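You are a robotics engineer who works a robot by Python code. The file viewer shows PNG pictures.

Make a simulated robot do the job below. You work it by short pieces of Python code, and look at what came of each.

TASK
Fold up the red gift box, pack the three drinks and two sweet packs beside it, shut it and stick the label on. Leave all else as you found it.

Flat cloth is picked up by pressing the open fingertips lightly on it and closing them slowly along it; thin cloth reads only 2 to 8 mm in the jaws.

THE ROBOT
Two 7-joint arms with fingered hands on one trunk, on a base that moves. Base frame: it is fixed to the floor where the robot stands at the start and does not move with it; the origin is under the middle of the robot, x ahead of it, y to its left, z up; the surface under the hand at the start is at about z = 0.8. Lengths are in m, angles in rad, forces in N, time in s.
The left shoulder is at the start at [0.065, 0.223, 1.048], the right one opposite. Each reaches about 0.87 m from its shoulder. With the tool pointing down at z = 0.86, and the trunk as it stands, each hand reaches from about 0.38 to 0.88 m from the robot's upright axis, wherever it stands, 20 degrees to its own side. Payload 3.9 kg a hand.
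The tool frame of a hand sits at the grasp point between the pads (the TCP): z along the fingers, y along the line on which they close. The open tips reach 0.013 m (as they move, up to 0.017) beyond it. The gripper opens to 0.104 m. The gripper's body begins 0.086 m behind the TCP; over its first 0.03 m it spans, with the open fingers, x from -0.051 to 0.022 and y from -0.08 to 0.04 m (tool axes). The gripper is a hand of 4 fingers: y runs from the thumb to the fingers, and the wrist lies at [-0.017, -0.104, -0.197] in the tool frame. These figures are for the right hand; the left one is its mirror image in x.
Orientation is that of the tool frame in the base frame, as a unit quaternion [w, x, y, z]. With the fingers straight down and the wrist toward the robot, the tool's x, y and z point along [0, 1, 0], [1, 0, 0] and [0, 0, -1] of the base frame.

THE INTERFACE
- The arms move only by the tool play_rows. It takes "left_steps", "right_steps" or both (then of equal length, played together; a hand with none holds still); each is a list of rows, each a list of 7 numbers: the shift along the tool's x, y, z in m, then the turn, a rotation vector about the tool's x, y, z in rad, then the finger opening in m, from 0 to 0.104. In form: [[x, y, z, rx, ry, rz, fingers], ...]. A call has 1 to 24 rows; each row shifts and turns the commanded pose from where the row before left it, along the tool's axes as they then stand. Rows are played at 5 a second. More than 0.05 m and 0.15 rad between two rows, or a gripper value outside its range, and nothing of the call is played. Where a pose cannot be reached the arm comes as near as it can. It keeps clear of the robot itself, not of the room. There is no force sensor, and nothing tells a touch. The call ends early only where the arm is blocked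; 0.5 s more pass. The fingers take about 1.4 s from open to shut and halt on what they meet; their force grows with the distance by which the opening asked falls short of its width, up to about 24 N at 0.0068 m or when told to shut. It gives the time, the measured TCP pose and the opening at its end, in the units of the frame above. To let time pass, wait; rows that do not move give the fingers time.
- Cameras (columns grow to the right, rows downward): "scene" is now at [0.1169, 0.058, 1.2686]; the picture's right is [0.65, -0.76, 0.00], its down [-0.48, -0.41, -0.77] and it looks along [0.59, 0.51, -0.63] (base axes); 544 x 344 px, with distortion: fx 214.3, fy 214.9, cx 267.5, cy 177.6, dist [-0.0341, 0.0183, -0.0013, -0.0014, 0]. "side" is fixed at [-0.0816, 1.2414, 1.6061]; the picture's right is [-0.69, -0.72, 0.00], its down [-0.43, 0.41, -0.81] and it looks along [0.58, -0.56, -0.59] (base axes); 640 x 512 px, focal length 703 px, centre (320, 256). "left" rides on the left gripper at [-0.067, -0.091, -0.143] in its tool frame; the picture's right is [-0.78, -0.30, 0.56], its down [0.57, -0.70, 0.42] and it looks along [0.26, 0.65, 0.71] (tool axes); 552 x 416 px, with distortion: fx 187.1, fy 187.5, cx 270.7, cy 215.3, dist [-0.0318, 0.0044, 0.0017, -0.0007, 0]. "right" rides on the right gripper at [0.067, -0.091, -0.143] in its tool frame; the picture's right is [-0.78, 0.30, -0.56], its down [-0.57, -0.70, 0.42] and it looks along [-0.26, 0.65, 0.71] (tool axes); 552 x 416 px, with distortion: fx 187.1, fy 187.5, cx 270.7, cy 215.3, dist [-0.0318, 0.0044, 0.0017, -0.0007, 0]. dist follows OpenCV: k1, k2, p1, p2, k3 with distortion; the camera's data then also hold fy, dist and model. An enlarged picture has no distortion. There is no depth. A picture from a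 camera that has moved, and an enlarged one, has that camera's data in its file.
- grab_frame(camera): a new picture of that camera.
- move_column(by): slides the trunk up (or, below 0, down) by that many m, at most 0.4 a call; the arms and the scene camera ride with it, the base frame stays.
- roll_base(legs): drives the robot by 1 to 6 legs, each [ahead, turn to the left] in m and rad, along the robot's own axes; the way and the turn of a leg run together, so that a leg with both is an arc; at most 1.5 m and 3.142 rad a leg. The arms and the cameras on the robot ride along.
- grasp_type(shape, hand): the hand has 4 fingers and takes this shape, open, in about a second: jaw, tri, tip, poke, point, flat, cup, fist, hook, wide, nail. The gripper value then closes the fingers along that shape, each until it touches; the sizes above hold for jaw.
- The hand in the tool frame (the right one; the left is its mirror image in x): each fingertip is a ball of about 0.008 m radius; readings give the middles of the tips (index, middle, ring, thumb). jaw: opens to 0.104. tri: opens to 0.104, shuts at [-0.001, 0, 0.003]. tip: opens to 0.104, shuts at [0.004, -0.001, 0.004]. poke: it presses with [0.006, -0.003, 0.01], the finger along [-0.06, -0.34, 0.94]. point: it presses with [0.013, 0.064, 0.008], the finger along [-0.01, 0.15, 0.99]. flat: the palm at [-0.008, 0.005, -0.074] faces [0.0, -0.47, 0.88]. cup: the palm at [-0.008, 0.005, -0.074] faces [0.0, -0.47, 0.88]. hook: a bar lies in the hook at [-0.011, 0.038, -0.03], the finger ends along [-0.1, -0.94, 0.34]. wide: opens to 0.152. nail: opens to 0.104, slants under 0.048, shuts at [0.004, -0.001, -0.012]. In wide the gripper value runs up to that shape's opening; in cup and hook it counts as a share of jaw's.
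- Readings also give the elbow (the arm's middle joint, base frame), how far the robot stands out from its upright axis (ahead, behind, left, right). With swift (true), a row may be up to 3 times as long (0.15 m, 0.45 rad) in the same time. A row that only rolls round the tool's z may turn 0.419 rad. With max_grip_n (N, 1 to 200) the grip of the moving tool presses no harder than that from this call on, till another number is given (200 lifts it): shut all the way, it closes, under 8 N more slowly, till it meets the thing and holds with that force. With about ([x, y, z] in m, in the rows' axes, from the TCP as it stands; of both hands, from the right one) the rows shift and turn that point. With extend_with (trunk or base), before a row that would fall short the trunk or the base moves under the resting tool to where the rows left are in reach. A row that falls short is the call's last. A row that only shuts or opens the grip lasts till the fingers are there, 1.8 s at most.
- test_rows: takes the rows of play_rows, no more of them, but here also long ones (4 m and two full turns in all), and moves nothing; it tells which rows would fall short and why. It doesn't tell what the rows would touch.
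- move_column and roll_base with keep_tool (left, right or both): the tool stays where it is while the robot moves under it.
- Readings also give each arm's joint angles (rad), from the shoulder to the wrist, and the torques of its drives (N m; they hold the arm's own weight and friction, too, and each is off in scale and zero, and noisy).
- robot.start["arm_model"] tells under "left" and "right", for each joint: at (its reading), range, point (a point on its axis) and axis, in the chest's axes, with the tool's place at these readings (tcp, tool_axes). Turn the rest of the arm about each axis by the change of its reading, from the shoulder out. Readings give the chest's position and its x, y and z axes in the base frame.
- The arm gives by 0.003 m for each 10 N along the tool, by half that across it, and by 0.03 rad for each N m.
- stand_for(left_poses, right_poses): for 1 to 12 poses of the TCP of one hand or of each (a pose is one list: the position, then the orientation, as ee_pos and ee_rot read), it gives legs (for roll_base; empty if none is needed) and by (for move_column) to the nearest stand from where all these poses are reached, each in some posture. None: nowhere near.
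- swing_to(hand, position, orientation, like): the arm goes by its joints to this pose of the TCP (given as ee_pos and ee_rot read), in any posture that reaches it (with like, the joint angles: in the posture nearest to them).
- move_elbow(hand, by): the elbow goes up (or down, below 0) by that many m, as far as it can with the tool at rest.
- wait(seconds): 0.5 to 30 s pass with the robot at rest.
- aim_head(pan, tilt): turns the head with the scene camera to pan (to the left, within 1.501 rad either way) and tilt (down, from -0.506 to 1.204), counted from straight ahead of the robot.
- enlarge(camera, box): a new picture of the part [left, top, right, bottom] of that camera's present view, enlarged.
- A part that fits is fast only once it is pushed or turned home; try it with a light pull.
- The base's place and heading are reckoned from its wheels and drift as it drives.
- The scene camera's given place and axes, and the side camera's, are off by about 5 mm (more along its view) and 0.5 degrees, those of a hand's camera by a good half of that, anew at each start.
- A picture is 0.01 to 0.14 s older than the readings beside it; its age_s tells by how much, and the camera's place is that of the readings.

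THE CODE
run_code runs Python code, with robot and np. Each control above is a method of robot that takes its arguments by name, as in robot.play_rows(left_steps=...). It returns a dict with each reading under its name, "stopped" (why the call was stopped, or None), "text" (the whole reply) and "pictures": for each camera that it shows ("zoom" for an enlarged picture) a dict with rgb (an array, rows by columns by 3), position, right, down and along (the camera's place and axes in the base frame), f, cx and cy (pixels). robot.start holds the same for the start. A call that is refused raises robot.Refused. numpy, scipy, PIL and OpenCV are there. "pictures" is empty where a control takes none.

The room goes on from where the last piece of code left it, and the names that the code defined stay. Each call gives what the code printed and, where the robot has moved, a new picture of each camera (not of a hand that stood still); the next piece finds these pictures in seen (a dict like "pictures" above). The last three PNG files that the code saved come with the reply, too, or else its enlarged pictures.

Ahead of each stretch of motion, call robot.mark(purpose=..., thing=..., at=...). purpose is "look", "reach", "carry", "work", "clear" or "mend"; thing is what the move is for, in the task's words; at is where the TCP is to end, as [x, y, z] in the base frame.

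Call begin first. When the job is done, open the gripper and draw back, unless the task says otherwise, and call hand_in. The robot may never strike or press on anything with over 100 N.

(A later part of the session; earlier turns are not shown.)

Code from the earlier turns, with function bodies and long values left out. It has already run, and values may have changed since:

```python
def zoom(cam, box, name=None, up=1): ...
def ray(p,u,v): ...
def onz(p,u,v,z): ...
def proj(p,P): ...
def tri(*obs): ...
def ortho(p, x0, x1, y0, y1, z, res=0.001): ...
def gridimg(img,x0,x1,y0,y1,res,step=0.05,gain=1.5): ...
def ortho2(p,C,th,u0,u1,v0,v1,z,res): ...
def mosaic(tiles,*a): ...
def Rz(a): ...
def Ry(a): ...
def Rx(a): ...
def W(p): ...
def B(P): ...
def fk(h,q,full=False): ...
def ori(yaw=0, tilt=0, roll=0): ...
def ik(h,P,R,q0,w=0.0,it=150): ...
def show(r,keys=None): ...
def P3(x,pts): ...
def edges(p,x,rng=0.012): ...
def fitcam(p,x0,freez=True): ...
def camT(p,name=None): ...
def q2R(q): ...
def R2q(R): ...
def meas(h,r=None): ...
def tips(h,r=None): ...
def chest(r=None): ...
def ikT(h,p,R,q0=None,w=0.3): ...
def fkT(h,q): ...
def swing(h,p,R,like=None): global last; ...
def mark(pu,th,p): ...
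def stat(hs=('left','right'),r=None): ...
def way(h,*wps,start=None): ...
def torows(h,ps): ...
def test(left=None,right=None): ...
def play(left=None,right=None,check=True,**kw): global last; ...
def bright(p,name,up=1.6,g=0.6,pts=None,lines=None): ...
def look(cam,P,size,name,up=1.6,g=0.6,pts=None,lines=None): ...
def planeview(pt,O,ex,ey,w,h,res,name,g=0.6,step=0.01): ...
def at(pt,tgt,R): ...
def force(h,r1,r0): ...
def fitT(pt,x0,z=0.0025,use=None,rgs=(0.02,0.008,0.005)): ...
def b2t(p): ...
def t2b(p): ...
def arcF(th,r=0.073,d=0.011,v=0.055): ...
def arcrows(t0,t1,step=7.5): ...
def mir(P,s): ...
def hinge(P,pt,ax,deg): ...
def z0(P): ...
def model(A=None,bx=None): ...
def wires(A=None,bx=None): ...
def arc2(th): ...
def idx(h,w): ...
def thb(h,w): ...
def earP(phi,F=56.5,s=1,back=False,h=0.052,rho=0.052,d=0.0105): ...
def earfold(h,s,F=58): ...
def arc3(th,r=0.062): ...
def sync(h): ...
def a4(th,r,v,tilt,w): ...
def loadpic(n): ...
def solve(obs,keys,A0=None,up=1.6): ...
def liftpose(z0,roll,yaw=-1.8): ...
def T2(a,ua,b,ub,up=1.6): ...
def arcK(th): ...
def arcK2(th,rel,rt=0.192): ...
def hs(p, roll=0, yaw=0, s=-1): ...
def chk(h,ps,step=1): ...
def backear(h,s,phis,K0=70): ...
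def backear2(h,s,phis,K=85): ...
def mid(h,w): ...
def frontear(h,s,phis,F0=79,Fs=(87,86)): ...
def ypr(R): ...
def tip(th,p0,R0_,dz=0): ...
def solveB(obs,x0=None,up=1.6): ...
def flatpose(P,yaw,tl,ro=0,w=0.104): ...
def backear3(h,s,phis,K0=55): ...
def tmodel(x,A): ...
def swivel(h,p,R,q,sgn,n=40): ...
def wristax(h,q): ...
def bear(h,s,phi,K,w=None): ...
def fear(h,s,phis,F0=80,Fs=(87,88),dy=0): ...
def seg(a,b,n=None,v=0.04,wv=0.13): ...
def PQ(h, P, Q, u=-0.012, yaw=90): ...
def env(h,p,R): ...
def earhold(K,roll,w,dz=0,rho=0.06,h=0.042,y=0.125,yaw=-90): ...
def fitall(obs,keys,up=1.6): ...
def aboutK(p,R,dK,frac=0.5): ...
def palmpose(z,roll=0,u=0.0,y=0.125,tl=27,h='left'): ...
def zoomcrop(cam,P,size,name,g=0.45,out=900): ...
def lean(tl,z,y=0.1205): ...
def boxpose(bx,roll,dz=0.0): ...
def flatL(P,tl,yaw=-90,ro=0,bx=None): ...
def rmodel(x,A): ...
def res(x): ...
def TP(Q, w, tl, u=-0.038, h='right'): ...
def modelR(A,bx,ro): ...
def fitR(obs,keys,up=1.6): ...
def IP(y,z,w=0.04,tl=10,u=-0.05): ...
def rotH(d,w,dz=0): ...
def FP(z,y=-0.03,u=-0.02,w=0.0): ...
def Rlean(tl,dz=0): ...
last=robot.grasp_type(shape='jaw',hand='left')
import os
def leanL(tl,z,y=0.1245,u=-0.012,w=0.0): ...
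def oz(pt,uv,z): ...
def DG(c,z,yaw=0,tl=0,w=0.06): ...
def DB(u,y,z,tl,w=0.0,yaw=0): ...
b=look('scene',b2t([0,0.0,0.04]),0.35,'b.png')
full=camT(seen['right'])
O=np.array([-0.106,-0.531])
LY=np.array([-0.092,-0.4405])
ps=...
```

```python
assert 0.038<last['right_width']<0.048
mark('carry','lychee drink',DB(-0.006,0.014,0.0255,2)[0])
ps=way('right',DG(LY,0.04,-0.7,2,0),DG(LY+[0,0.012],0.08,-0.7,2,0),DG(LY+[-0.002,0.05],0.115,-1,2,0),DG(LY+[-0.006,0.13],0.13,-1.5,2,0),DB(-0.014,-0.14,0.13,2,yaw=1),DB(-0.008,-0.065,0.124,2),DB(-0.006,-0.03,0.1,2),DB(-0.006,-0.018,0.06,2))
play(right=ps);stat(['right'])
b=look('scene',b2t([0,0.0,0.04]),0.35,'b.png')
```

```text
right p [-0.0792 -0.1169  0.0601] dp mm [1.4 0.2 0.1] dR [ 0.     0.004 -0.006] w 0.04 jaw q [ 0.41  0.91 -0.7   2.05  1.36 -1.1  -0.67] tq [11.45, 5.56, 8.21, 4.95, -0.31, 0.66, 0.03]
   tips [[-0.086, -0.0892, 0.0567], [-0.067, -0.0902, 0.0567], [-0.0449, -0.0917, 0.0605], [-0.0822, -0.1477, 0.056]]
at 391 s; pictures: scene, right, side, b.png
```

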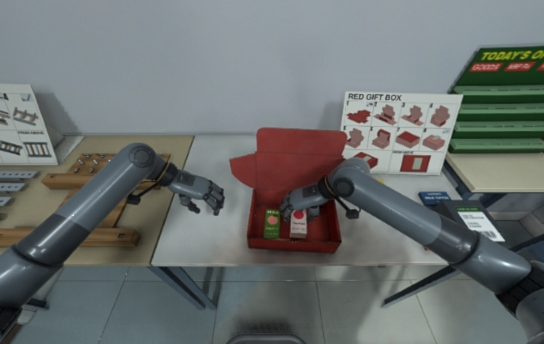

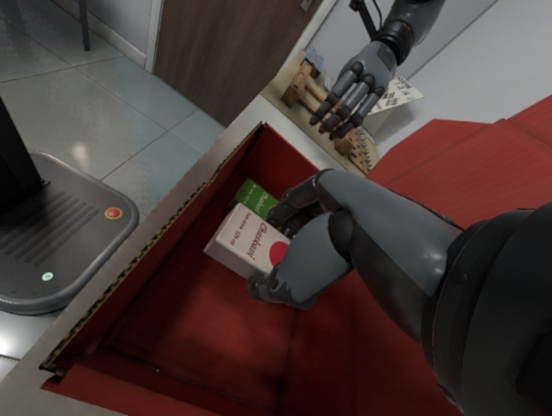

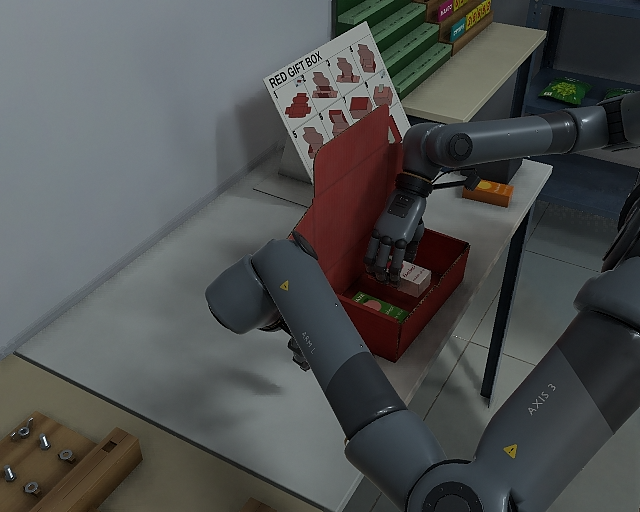

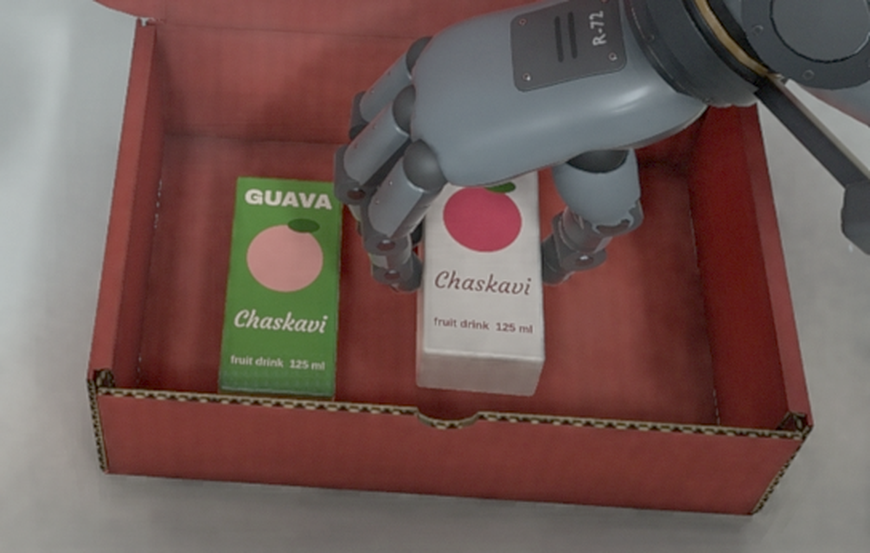

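```python
play(right=[DB(-0.006,-0.017,0.04,2),DB(-0.006,-0.013,0.028,2),DB(-0.006,0.0,0.026,2),DB(-0.006,0.010,0.025,2),DB(-0.006,0.014,0.0232,2),DB(-0.006,0.014,0.0232,2,0.046),DB(-0.006,0.012,0.0235,2,0.052)])
stat(['right'])
O=np.array([-0.104,-0.529])
mark('reach','orange drink',[*O,0.022])
ps=way('right',DB(-0.006,0.011,0.05,2,0.052),DB(-0.008,-0.005,0.09,1,0.054),DB(-0.012,-0.04,0.112,0,0.056),DB(-0.02,-0.16,0.115,-2,0.057,3),DG(O+[0,0.12],0.112,3,-5,0.057),DG(O+[0,0.04],0.098,5,-7,0.057),DG(O+[0,0.003],0.07,5.3,-8,0.057))
play(right=ps);stat(['right'])
full=camT(robot.grab_frame(camera='right')['pictures']['right']);planeview(full,[-0.1,-0.58,0.028],[0,-1,0],[1,0,0],0.2,0.2,0.00025,'c.png',step=0.01)
b=look('scene',b2t([0,0.0,0.04]),0.35,'b.png')
a=look('side',[-0.08,-0.57,0.05],0.3,'a.png')
```

```text
right p [-0.0782 -0.0866  0.0225] dp mm [ 0.6  0.6 -1. ] dR [ 0.     0.004 -0.006] w 0.0521 jaw q [ 0.43  0.8  -0.79  1.96  1.26 -1.05 -0.66] tq [12.38, 3.17, 6.89, 6.06, -0.25, 0.65, -0.01]
   tips [[-0.0853, -0.053, 0.0193], [-0.0656, -0.0534, 0.0207], [-0.0436, -0.0562, 0.0232], [-0.0809, -0.122, 0.0185]]
right p [-0.1024 -0.5245  0.0689] dp mm [ 1.6  1.5 -1.1] dR [ 0.003  0.002 -0.003] w 0.0566 jaw q [ 0.15  1.32 -0.26  1.48  1.84 -1.5  -1.7 ] tq [9.04, 14.33, 7.67, 2.02, -0.24, -0.1, -0.06]
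   tips [[-0.1164, -0.4906, 0.0604], [-0.0945, -0.4887, 0.0601], [-0.0732, -0.4863, 0.0649], [-0.0995, -0.5619, 0.0708]]
at 398 s; pictures: scene, right, side, c.png, b.png, a.png
```

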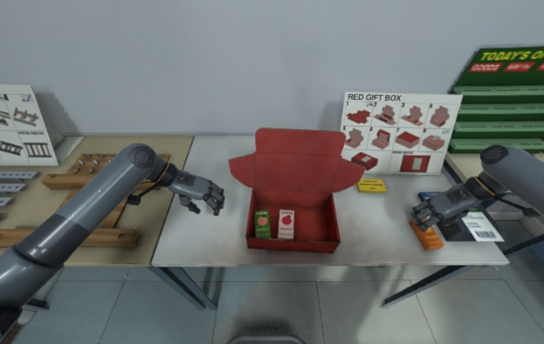

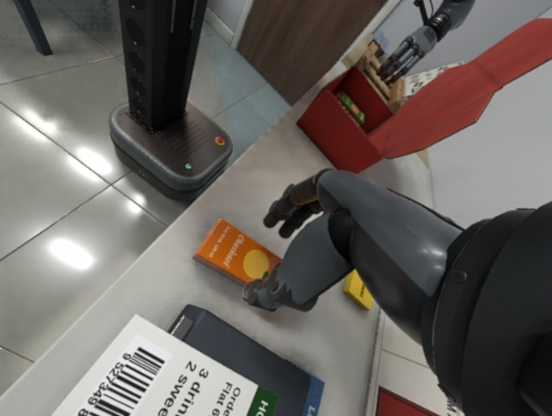

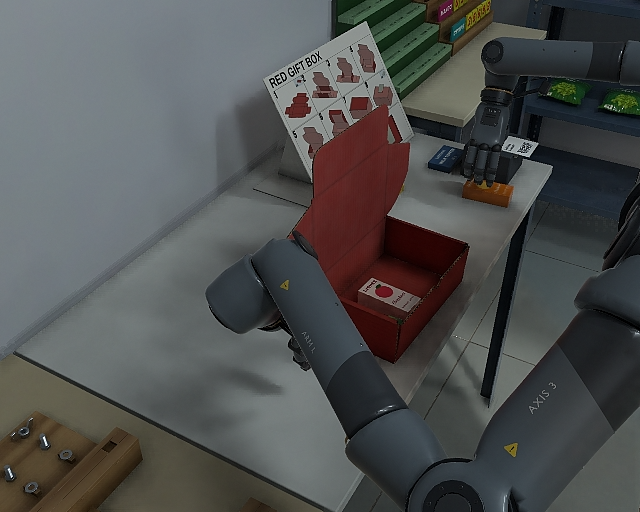

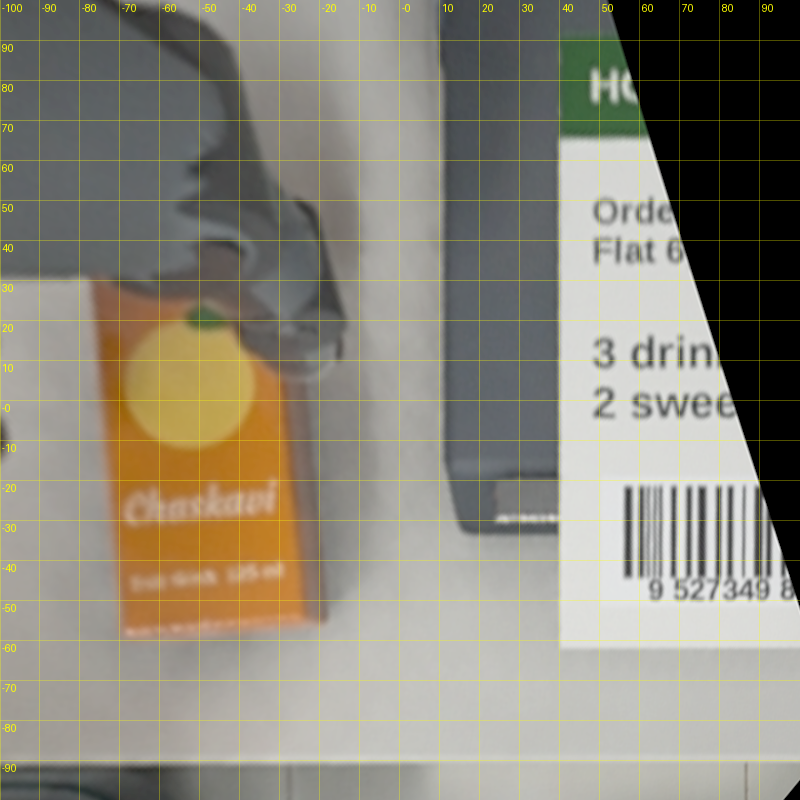

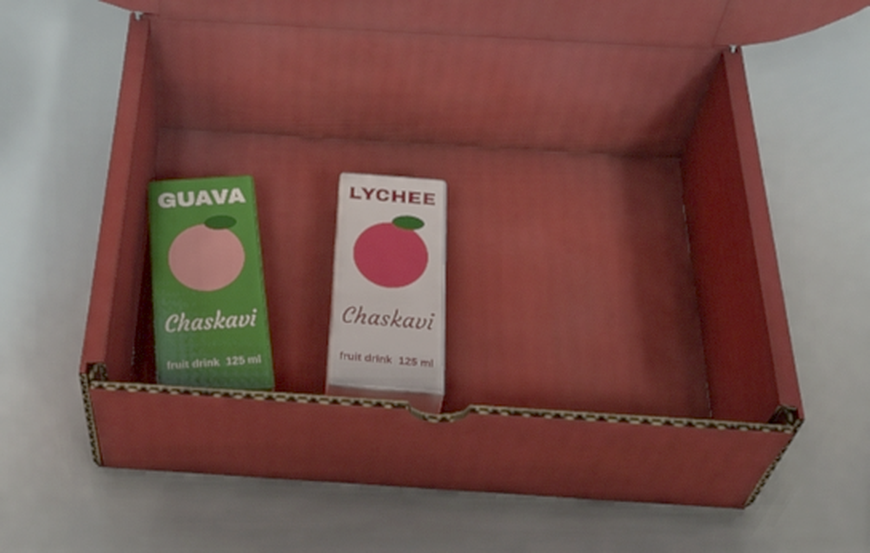

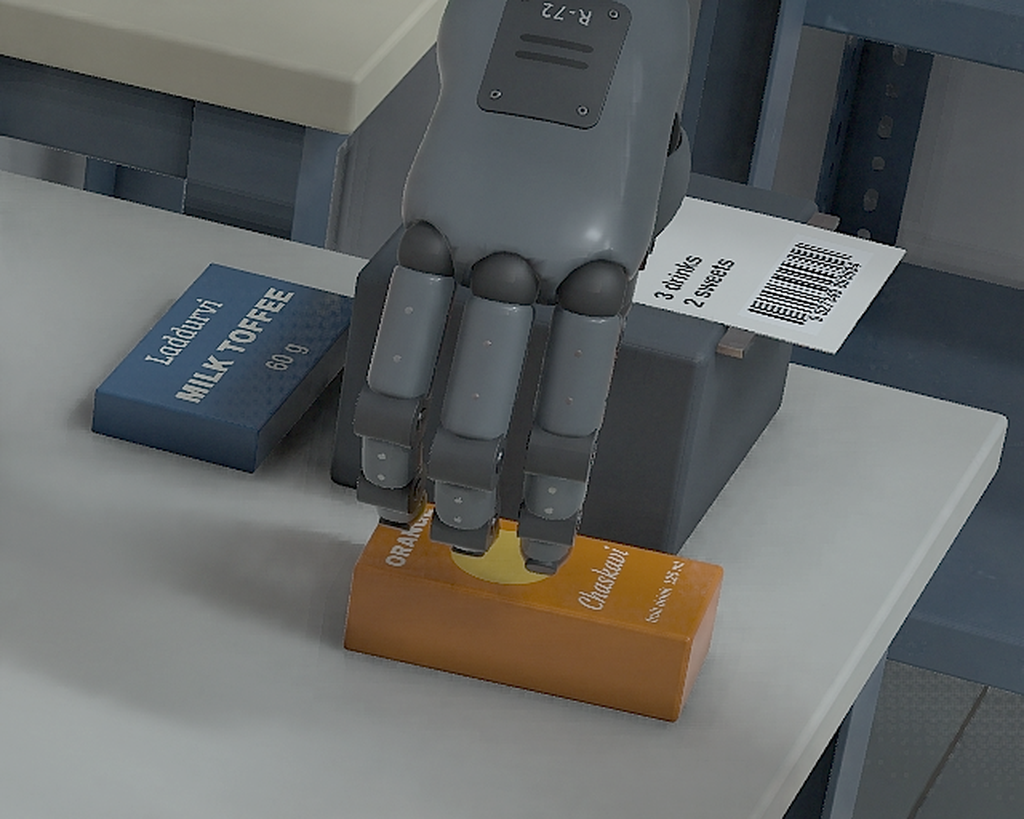

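```python
a=look('side',b2t([0,0,0.04]),0.4,'a.png',lines=wires())
# box corners in the scene picture give a bias-free frame for the goods
obs=[(b,(0.0815,0.1288,0.086),(129,13)),(b,(0.0815,-0.1288,0.086),(745,45)),(b,(-0.083,0.1288,0.086),(81,372)),(b,(-0.083,-0.1288,0.086),(804,419)),(b,(-0.083,0.1275,0.0),(97,466)),(b,(-0.083,-0.1275,0.0),(747,507))]
bs,res=solveB(obs);print(bs,res)
def s2b(P,bs): return np.round(Rz(bs[2]).T@(np.array(P)-[bs[0],bs[1],0]),4)
print('guava',[s2b(oz(b,p,0.0305),bs) for p in((149,181),(253,177),(159,384),(273,380))])
print('lychee',[s2b(oz(b,p,0.0305),bs) for p in((341,173),(447,180),(326,385),(445,393))])
c=zoomcrop('scene',b2t([0.0,0.09,0.03]),0.18,'c.png');os.remove('tmp.png')
```

```text
[-0.0646 -0.0973 -0.068 ] [ 6.5  3.6 -6.   3.8  3.5 -1.6 -4.3 -3.3  6.7  1.5 -6.   2.6]
guava [array([0.0342, 0.1204, 0.0305]), array([0.0394, 0.0751, 0.0305]), array([-0.0601,  0.1062,  0.0305]), array([-0.0553,  0.0609,  0.0305])]
lychee [array([0.044 , 0.0367, 0.0305]), array([ 0.0436, -0.0098,  0.0305]), array([-0.0559,  0.0397,  0.0305]), array([-0.0561, -0.0076,  0.0305])]
at 398 s; pictures: a.png, c.png
```

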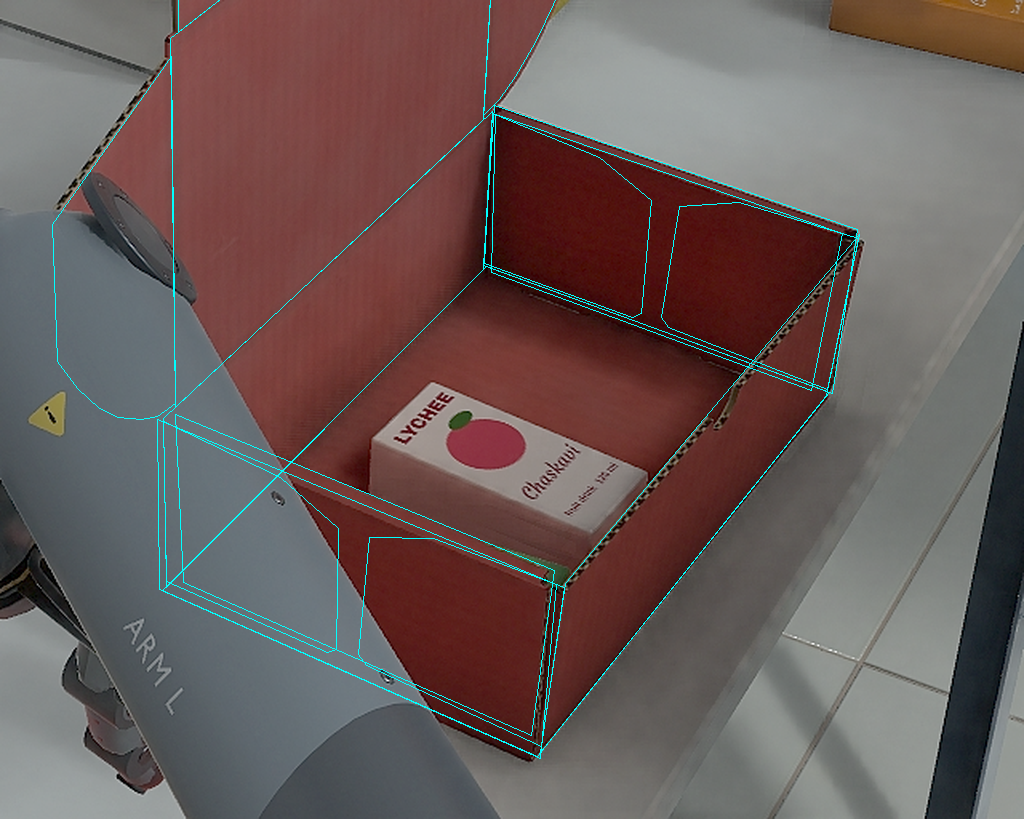

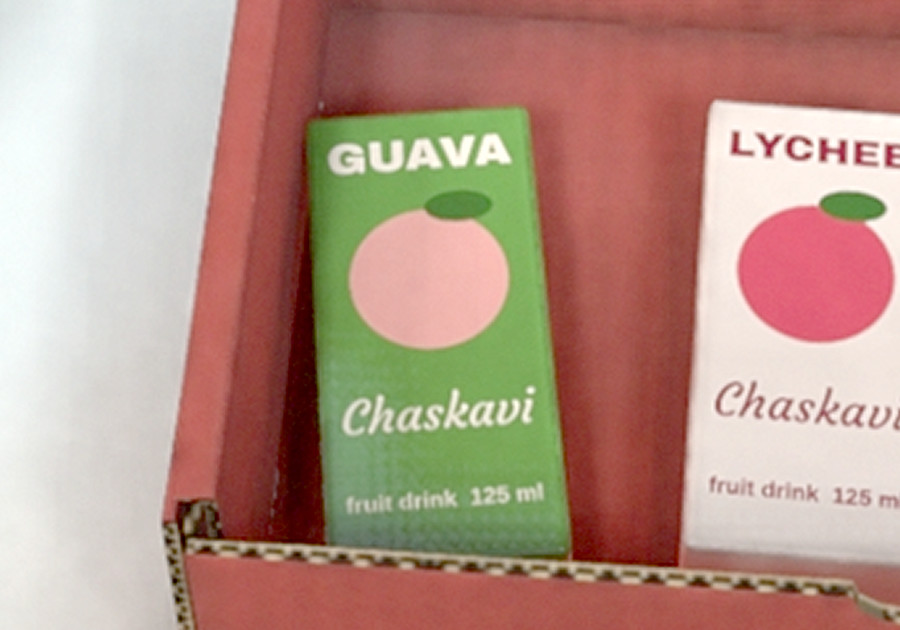

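```python
ref=oz(b,(482,262),0.068);print('lychee mid',ref)
for n,uv,z in(('thumb MCP',(643,212),0.098),('thumb base',(637,175),0.115),('thumb DIP',(607,255),0.072),('idx DIP',(371,268),0.075),('idx PIP',(363,235),0.092),('mid PIP',(335,165),0.092),('ring PIP',(349,120),0.094)):
    print(n,s2b(oz(b,uv,z),bs)-s2b(ref,bs))
print(oz(a,(0,0),0) if False else '')
a=look('side',[-0.08,-0.57,0.05],0.3,'a.png')
print('disp',oz(a,(676,553),0),oz(a,(781,409),0),oz(a,(333,483),0),'toffee',oz(a,(92,431),0),oz(a,(252,472),0),oz(a,(95,393),0.018),oz(a,(257,433),0.018),oz(a,(211,264),0.018),'orange',oz(a,(345,647),0),oz(a,(677,721),0))
```

```text
lychee mid [-0.0838 -0.1154  0.068 ]
thumb MCP [ 0.0085 -0.0584  0.03  ]
thumb base [ 0.0139 -0.0535  0.047 ]
thumb DIP [ 0.0042 -0.0487  0.004 ]
idx DIP [-0.0096  0.0442  0.007 ]
idx PIP [-0.0053  0.0483  0.024 ]
mid PIP [0.0257 0.06   0.024 ]
ring PIP [0.0462 0.0551 0.026 ]

disp [-0.127  -0.6014  0.    ] [-0.1279 -0.7064  0.    ] [-0.0207 -0.59    0.    ] toffee [ 0.0575 -0.5834  0.    ] [ 0.0038 -0.5839  0.    ] [ 0.055  -0.5756  0.018 ] [ 0.0014 -0.5767  0.018 ] [ 0.0561 -0.6759  0.018 ] orange [-0.0589 -0.499   0.    ] [-0.1571 -0.508   0.    ]
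at 398 s; pictures: a.png
```

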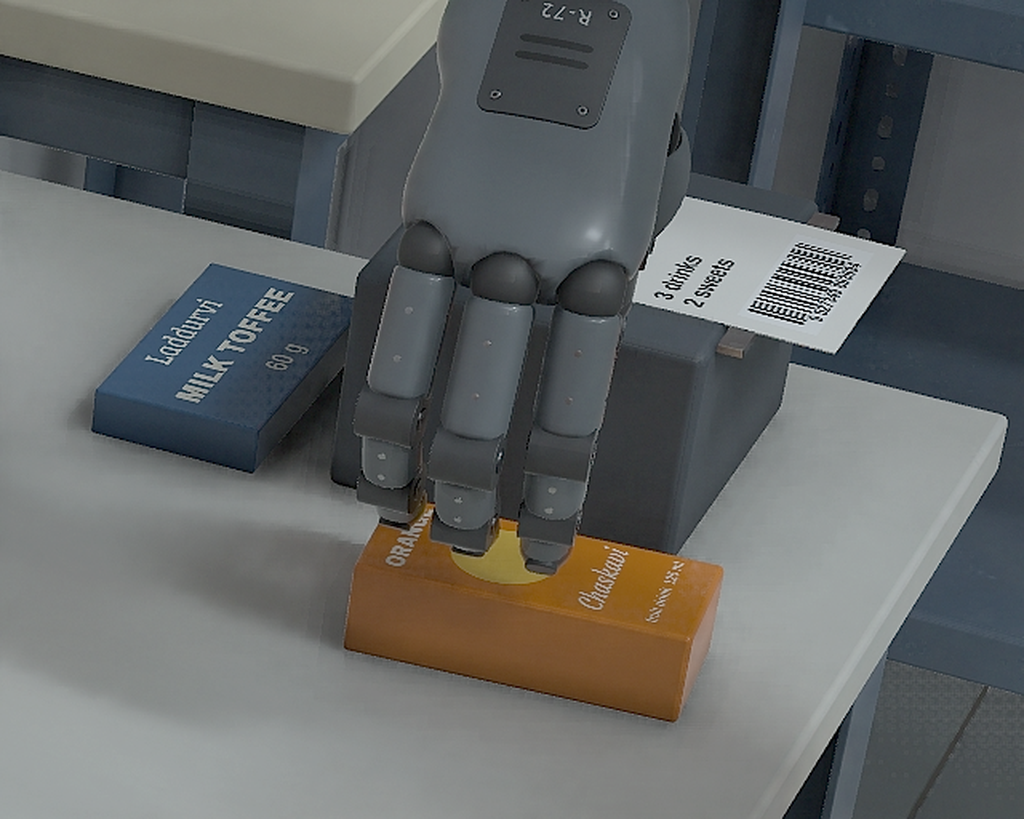

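```python
BX=[-0.0728,-0.0972,-0.064];by=np.degrees(BX[2])
def LF(u,y,z,yaw=0,w=0.06,tl=2):
    R=ori(by-90+yaw,tl,0);return (at((idx('left',w)+mid('left',w))/2,b2t([u,y,z]),R),R,w)
pl=way('left',LF(-0.005,0.185,0.112,2,0.05,6),LF(0.002,0.13,0.113,6,0.058,4),LF(0.005,0.098,0.10,8),LF(0.005,0.093,0.07,8),LF(0.005,0.093,0.05,8))
Oc=O+[0,0.0015]
pr=[DG(Oc,0.055,5.3,-6.5,0.056),DG(Oc,0.04,5.3,-5,0.056),DG(Oc,0.029,5.3,-3.5,0.055),DG(Oc,0.0245,5.3,-3,0.055)]
mark('reach','orange drink',[*O,0.024])
play(left=pl,right=pr)
play(right=[DG(Oc,0.0245,5.3,-3,0.0)],max_grip_n=10);stat()
rL=last
a=look('side',[-0.08,-0.55,0.04],0.22,'a.png')
b=look('scene',b2t([0,0.0,0.04]),0.35,'b.png')
```

```text
left p [-0.0651  0.0339  0.0515] dp mm [ 0.1  0.9 -1. ] dR [-0.004  0.001 -0.007] w 0.0595 jaw q [ 0.39  0.7  -0.66  1.96  1.2  -1.2  -0.65] tq [12.81, 2.73, 6.46, 6.13, -0.21, 0.6, 0.01]
   tips [[-0.0715, -0.005, 0.0493], [-0.0512, -0.0022, 0.0499], [-0.0305, -0.0021, 0.0526], [-0.0678, 0.0726, 0.047]]
right p [-0.1026 -0.5267  0.0224] dp mm [ 1.4  0.8 -2.1] dR [-0.     0.006 -0.002] w 0.0411 jaw q [ 0.22  1.19 -0.3   1.28  1.82 -1.54 -1.82] tq [11.07, 14.1, 7.77, 2.27, -0.12, -0.18, -0.07]
   tips [[-0.1146, -0.4998, 0.0169], [-0.0943, -0.4979, 0.0172], [-0.0737, -0.4976, 0.0202], [-0.1002, -0.5567, 0.0206]]
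at 401 s; pictures: scene, right, left, side, a.png, b.png
```

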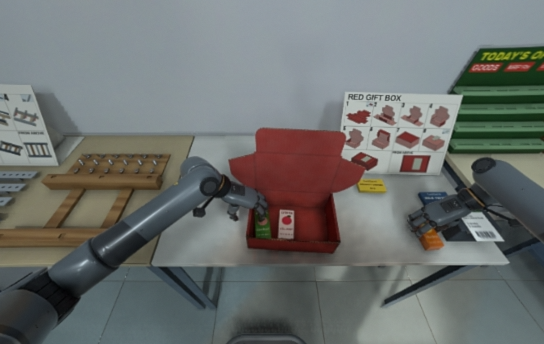

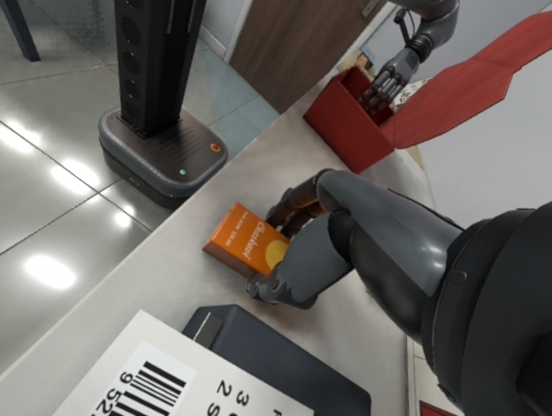

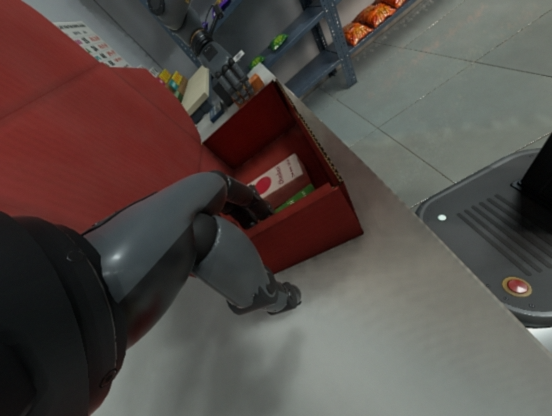

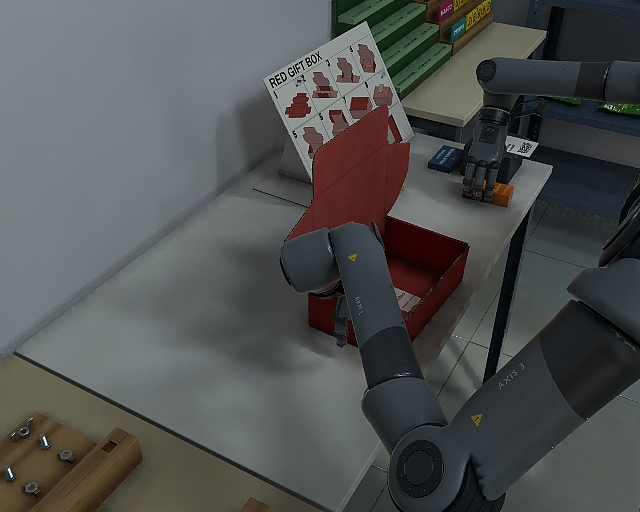

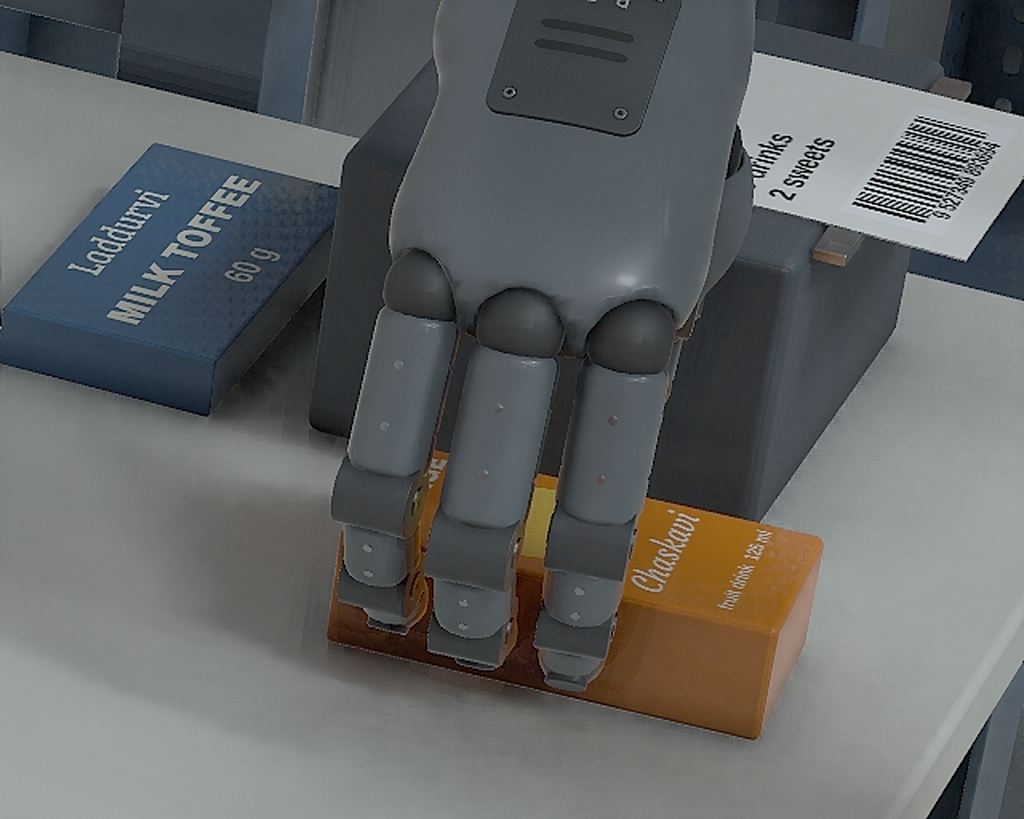

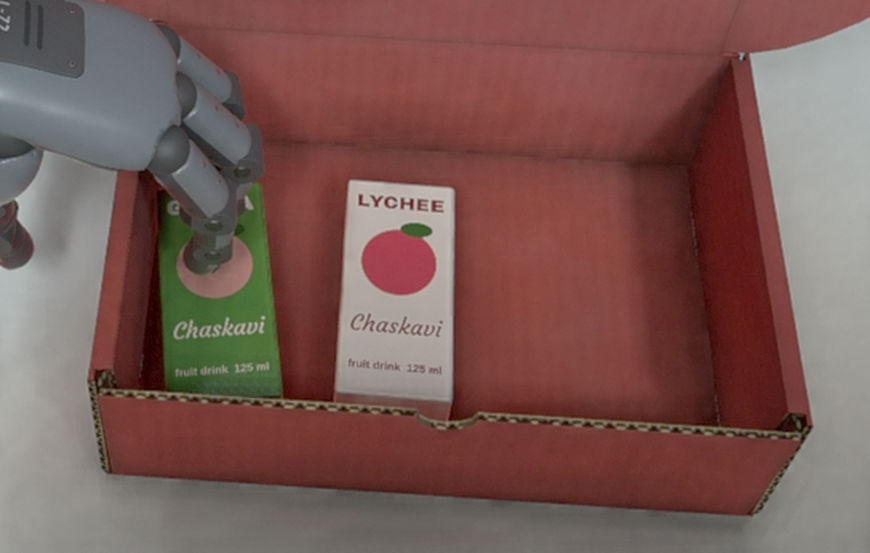

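```python
mark('mend','guava drink',LF(0.005,0.079,0.036,0)[0])
play(left=[LF(0.005,0.093,0.041,8),LF(0.005,0.093,0.0362,8),LF(0.005,0.089,0.036,6),LF(0.005,0.084,0.036,3),LF(0.005,0.079,0.036,0)])
stat(['left']);print(force('left',last,rL))
b=look('scene',b2t([0,0.0,0.04]),0.35,'b.png')
```

```text
left p [-0.0601  0.0193  0.0435] dp mm [0.8 0.2 5. ] dR [-0.012 -0.004 -0.001] w 0.0597 jaw q [ 0.46  0.64 -0.7   1.86  1.28 -1.23 -0.8 ] tq [10.4, 2.64, 3.43, 4.21, -0.19, 0.12, -0.03]
   tips [[-0.0725, -0.017, 0.0412], [-0.0511, -0.0184, 0.0423], [-0.0306, -0.021, 0.0451], [-0.0576, 0.058, 0.0387]]
[0.5 1.4 7.7]
at 403 s; pictures: scene, left, side, b.png
```

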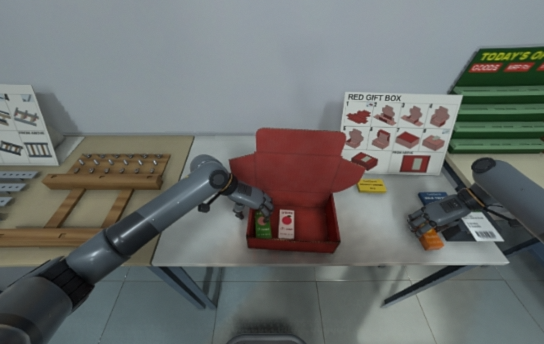

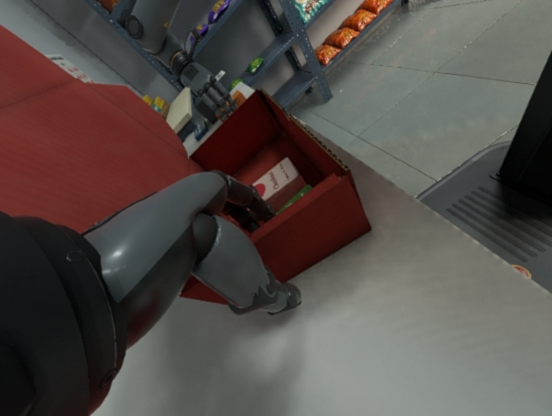

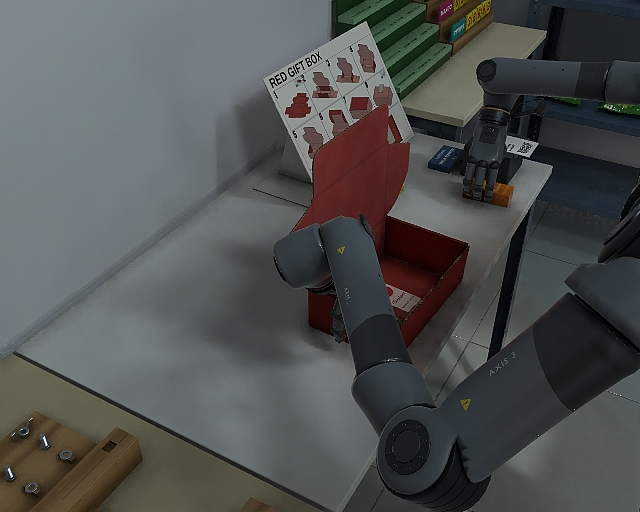

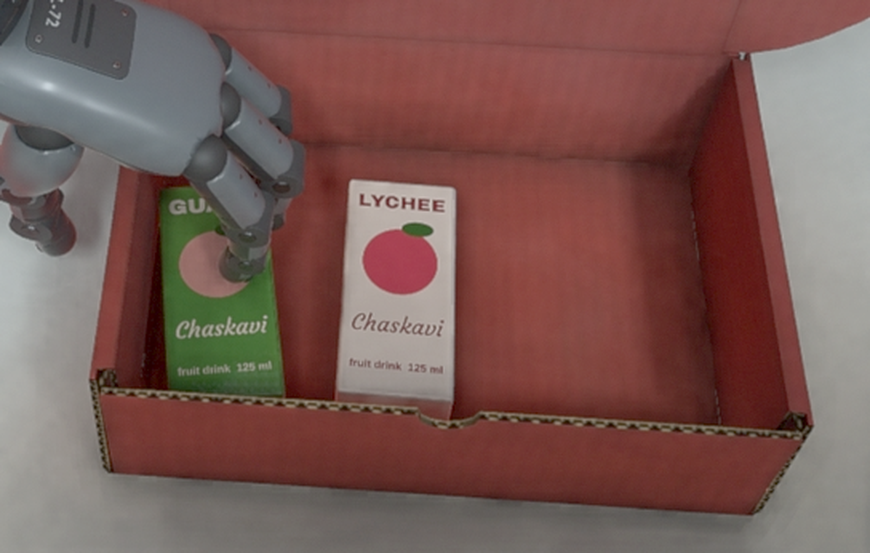

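```python
mark('mend','guava drink',LF(-0.047,0.101,0.031,0,0.04,-2)[0])
play(left=[LF(0.0,0.083,0.047,0,0.055,1),LF(-0.025,0.098,0.05,0,0.046,-1),LF(-0.046,0.109,0.047,0,0.04,-2),LF(-0.047,0.1112,0.041,0,0.04,-2),LF(-0.047,0.1112,0.036,0,0.04,-2)])
stat(['left']);print(force('left',last,rL),[np.round(t2b(t),4) for t in tips('left')])
b=look('scene',b2t([0,0.06,0.04]),0.25,'b.png')
```

```text
left p [-0.113   0.0427  0.0435] dp mm [-1.2 -1.7  2.7] dR [-0.005 -0.001  0.001] w 0.0387 jaw q [ 0.35  0.76 -0.71  2.08  1.2  -1.25 -0.7 ] tq [9.52, 3.94, 5.27, 4.66, -0.29, 0.18, -0.03]
   tips [[-0.1235, 0.0155, 0.0388], [-0.1046, 0.0152, 0.0389], [-0.0828, 0.0127, 0.0424], [-0.1118, 0.0724, 0.0412]]
[ 0.6 -0.6  5.8] [array([-0.0578,  0.1093,  0.0388]), array([-0.0389,  0.1101,  0.0389]), array([-0.017 ,  0.109 ,  0.0424]), array([-0.0498,  0.1667,  0.0412])]
at 404 s; pictures: scene, left, side, b.png
```

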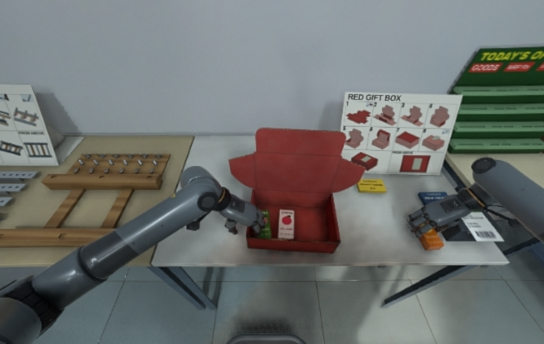

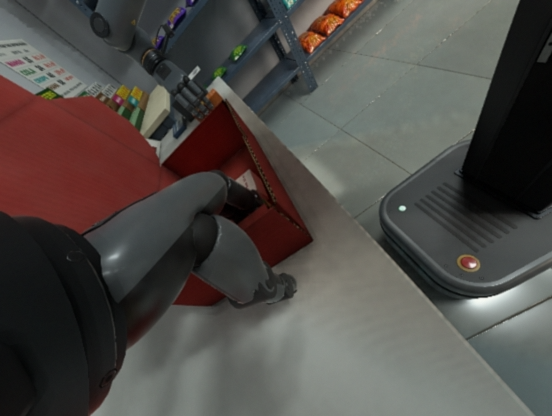

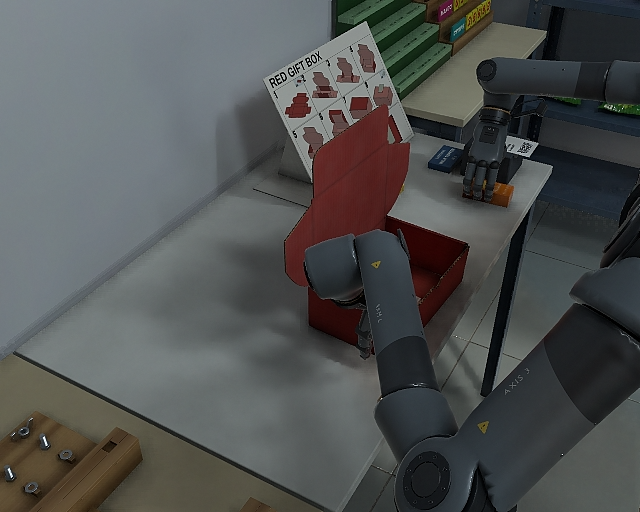

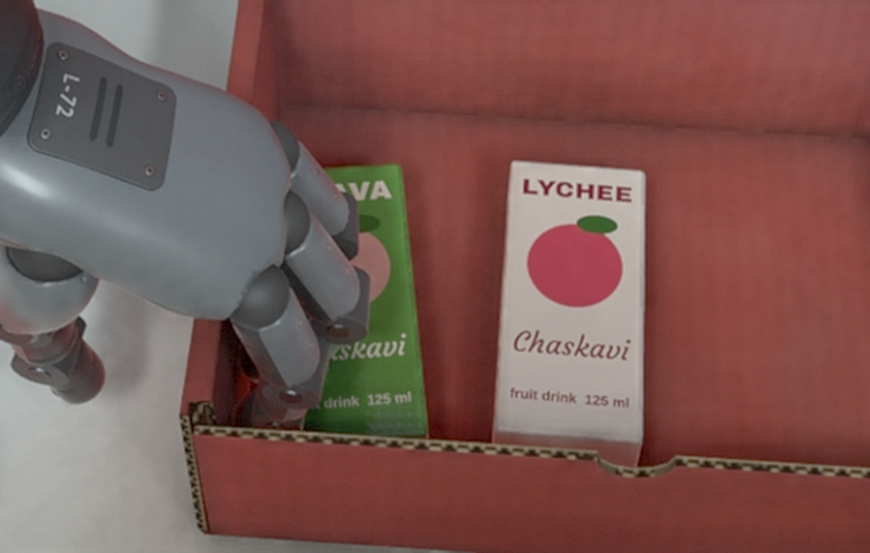

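```python
play(left=[LF(-0.047,0.1148,0.0345,0,0.04,-2),LF(-0.047,0.1148,0.031,0,0.04,-2)])
stat(['left']);print(force('left',last,rL),[np.round(t2b(t),4) for t in tips('left')])
b=look('scene',b2t([0,0.06,0.04]),0.25,'b.png')
```

```text
left p [-0.1115  0.0456  0.0413] dp mm [ 0.1 -2.4  5.5] dR [-0.012 -0.004 -0.001] w 0.0403 jaw q [ 0.34  0.76 -0.7   2.07  1.21 -1.24 -0.72] tq [8.19, 5.49, 4.61, 2.91, -0.81, -0.36, -0.04]
   tips [[-0.122, 0.0184, 0.0367], [-0.1028, 0.0181, 0.0378], [-0.0814, 0.0155, 0.0405], [-0.1102, 0.0752, 0.0388]]
[-0.  -2.9  9.5] [array([-0.0565,  0.1122,  0.0367]), array([-0.0373,  0.1131,  0.0378]), array([-0.0158,  0.1119,  0.0405]), array([-0.0484,  0.1697,  0.0388])]
at 405 s; pictures: scene, side, b.png
```

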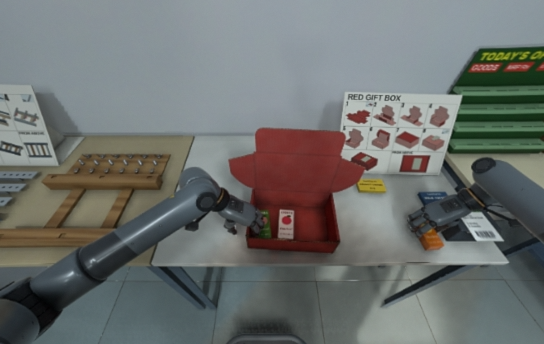

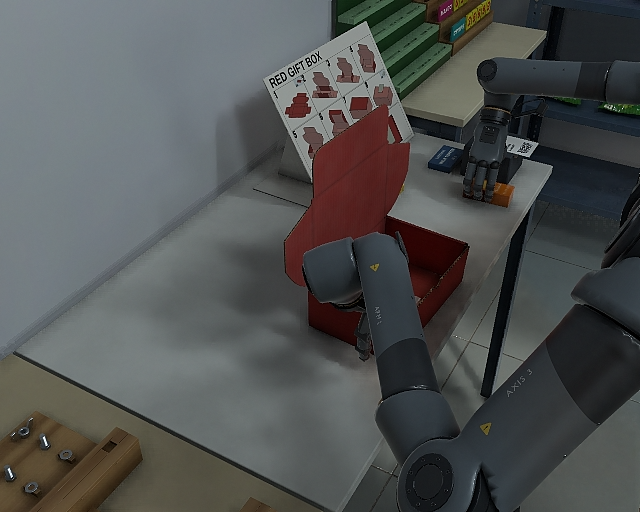

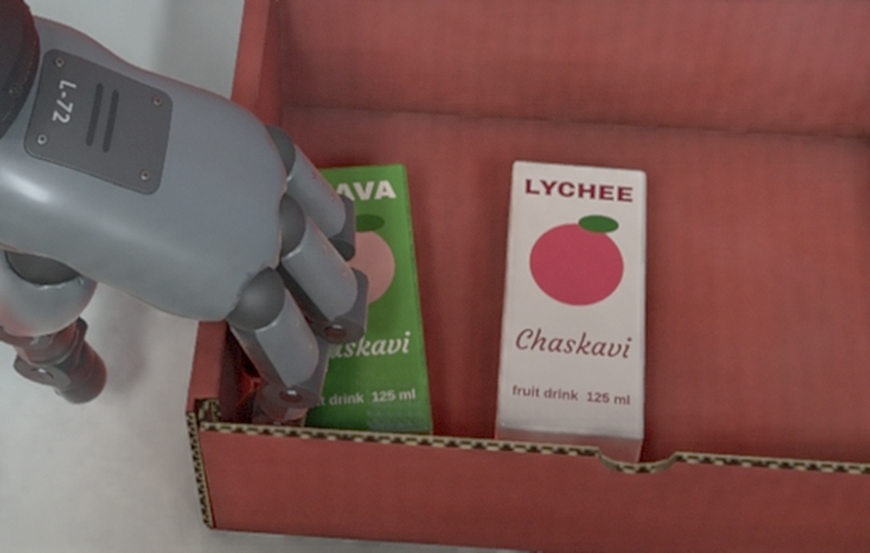

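```python
play(left=[LF(-0.047,0.111,0.032,0,0.04,-2),LF(-0.047,0.106,0.0325,0,0.04,-2),LF(-0.047,0.102,0.0325,0,0.04,-2)])
stat(['left']);print(force('left',last,rL),[np.round(t2b(t),4) for t in tips('left')])
b=look('scene',b2t([0,0.06,0.04]),0.25,'b.png')
```

```text
left p [-0.1109  0.0347  0.0429] dp mm [ 1.5 -0.5  5.6] dR [-0.012 -0.006  0.003] w 0.0364 jaw q [ 0.36  0.74 -0.73  2.06  1.18 -1.24 -0.69] tq [8.07, 2.44, 3.29, 4.4, 0.05, 0.59, -0.03]
   tips [[-0.1211, 0.0084, 0.0386], [-0.1017, 0.01, 0.0381], [-0.0807, 0.0061, 0.0419], [-0.1098, 0.0643, 0.0404]]
[ 0.3  3.8 11. ] [array([-0.055 ,  0.1023,  0.0386]), array([-0.0357,  0.1051,  0.0381]), array([-0.0145,  0.1026,  0.0419]), array([-0.0472,  0.1588,  0.0404])]
at 406 s; pictures: scene, left, side, b.png
```

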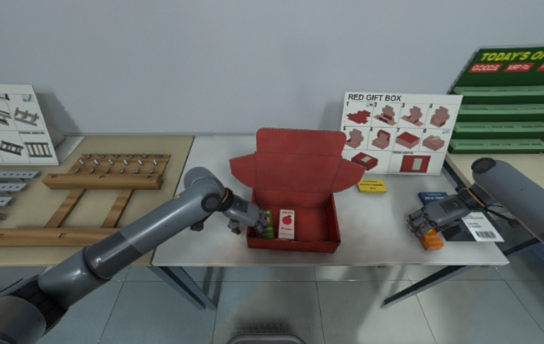

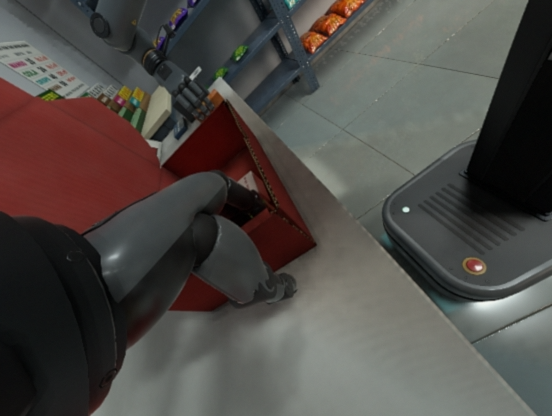

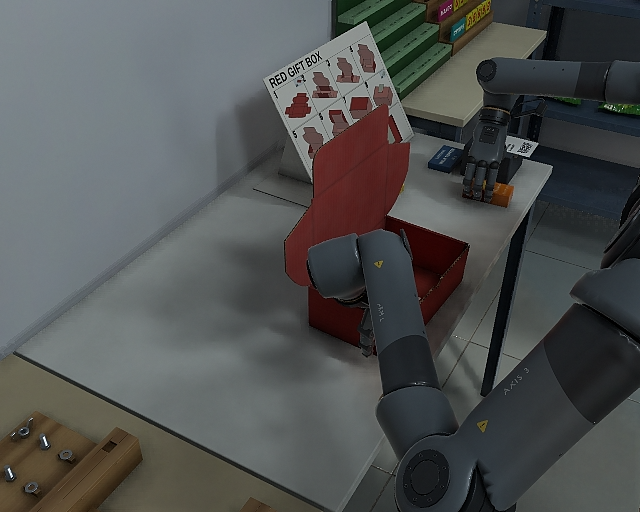

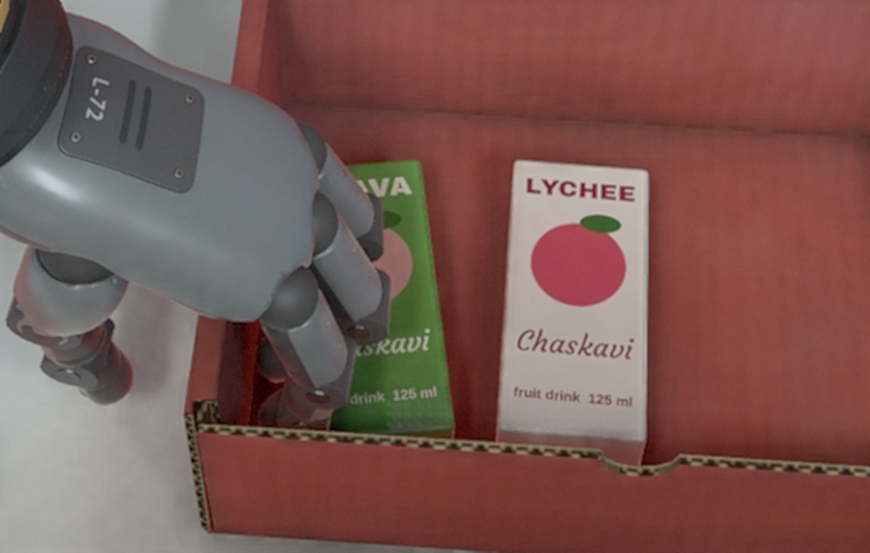

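```python
play(left=[LF(-0.047,0.108,0.032,0,0.04,-2),LF(-0.046,0.1115,0.028,0,0.04,-2),LF(-0.04,0.1115,0.0255,0,0.04,-2),LF(-0.03,0.1115,0.025,0,0.04,-2),LF(-0.02,0.1115,0.025,0,0.04,-2)])
stat(['left']);print(force('left',last,rL),[np.round(t2b(t),4) for t in tips('left')])
b=look('scene',b2t([0,0.06,0.04]),0.25,'b.png')
```

```text
left p [-0.087   0.0406  0.0354] dp mm [-2.1 -2.4  5.6] dR [-0.017 -0.001 -0.007] w 0.0407 jaw q [ 0.4   0.71 -0.7   1.96  1.23 -1.25 -0.76] tq [10.43, 4.18, 4.87, 2.33, -1.41, 0.34, -0.01]
   tips [[-0.0985, 0.0127, 0.0309], [-0.0773, 0.0097, 0.0301], [-0.057, 0.0092, 0.0349], [-0.0856, 0.0702, 0.0327]]
[-4.2 -0.7 10.6] [array([-0.0327,  0.1081,  0.0309]), array([-0.0114,  0.1064,  0.0301]), array([0.0089, 0.1072, 0.0349]), array([-0.0234,  0.1663,  0.0327])]
at 407 s; pictures: scene, left, side, b.png
```

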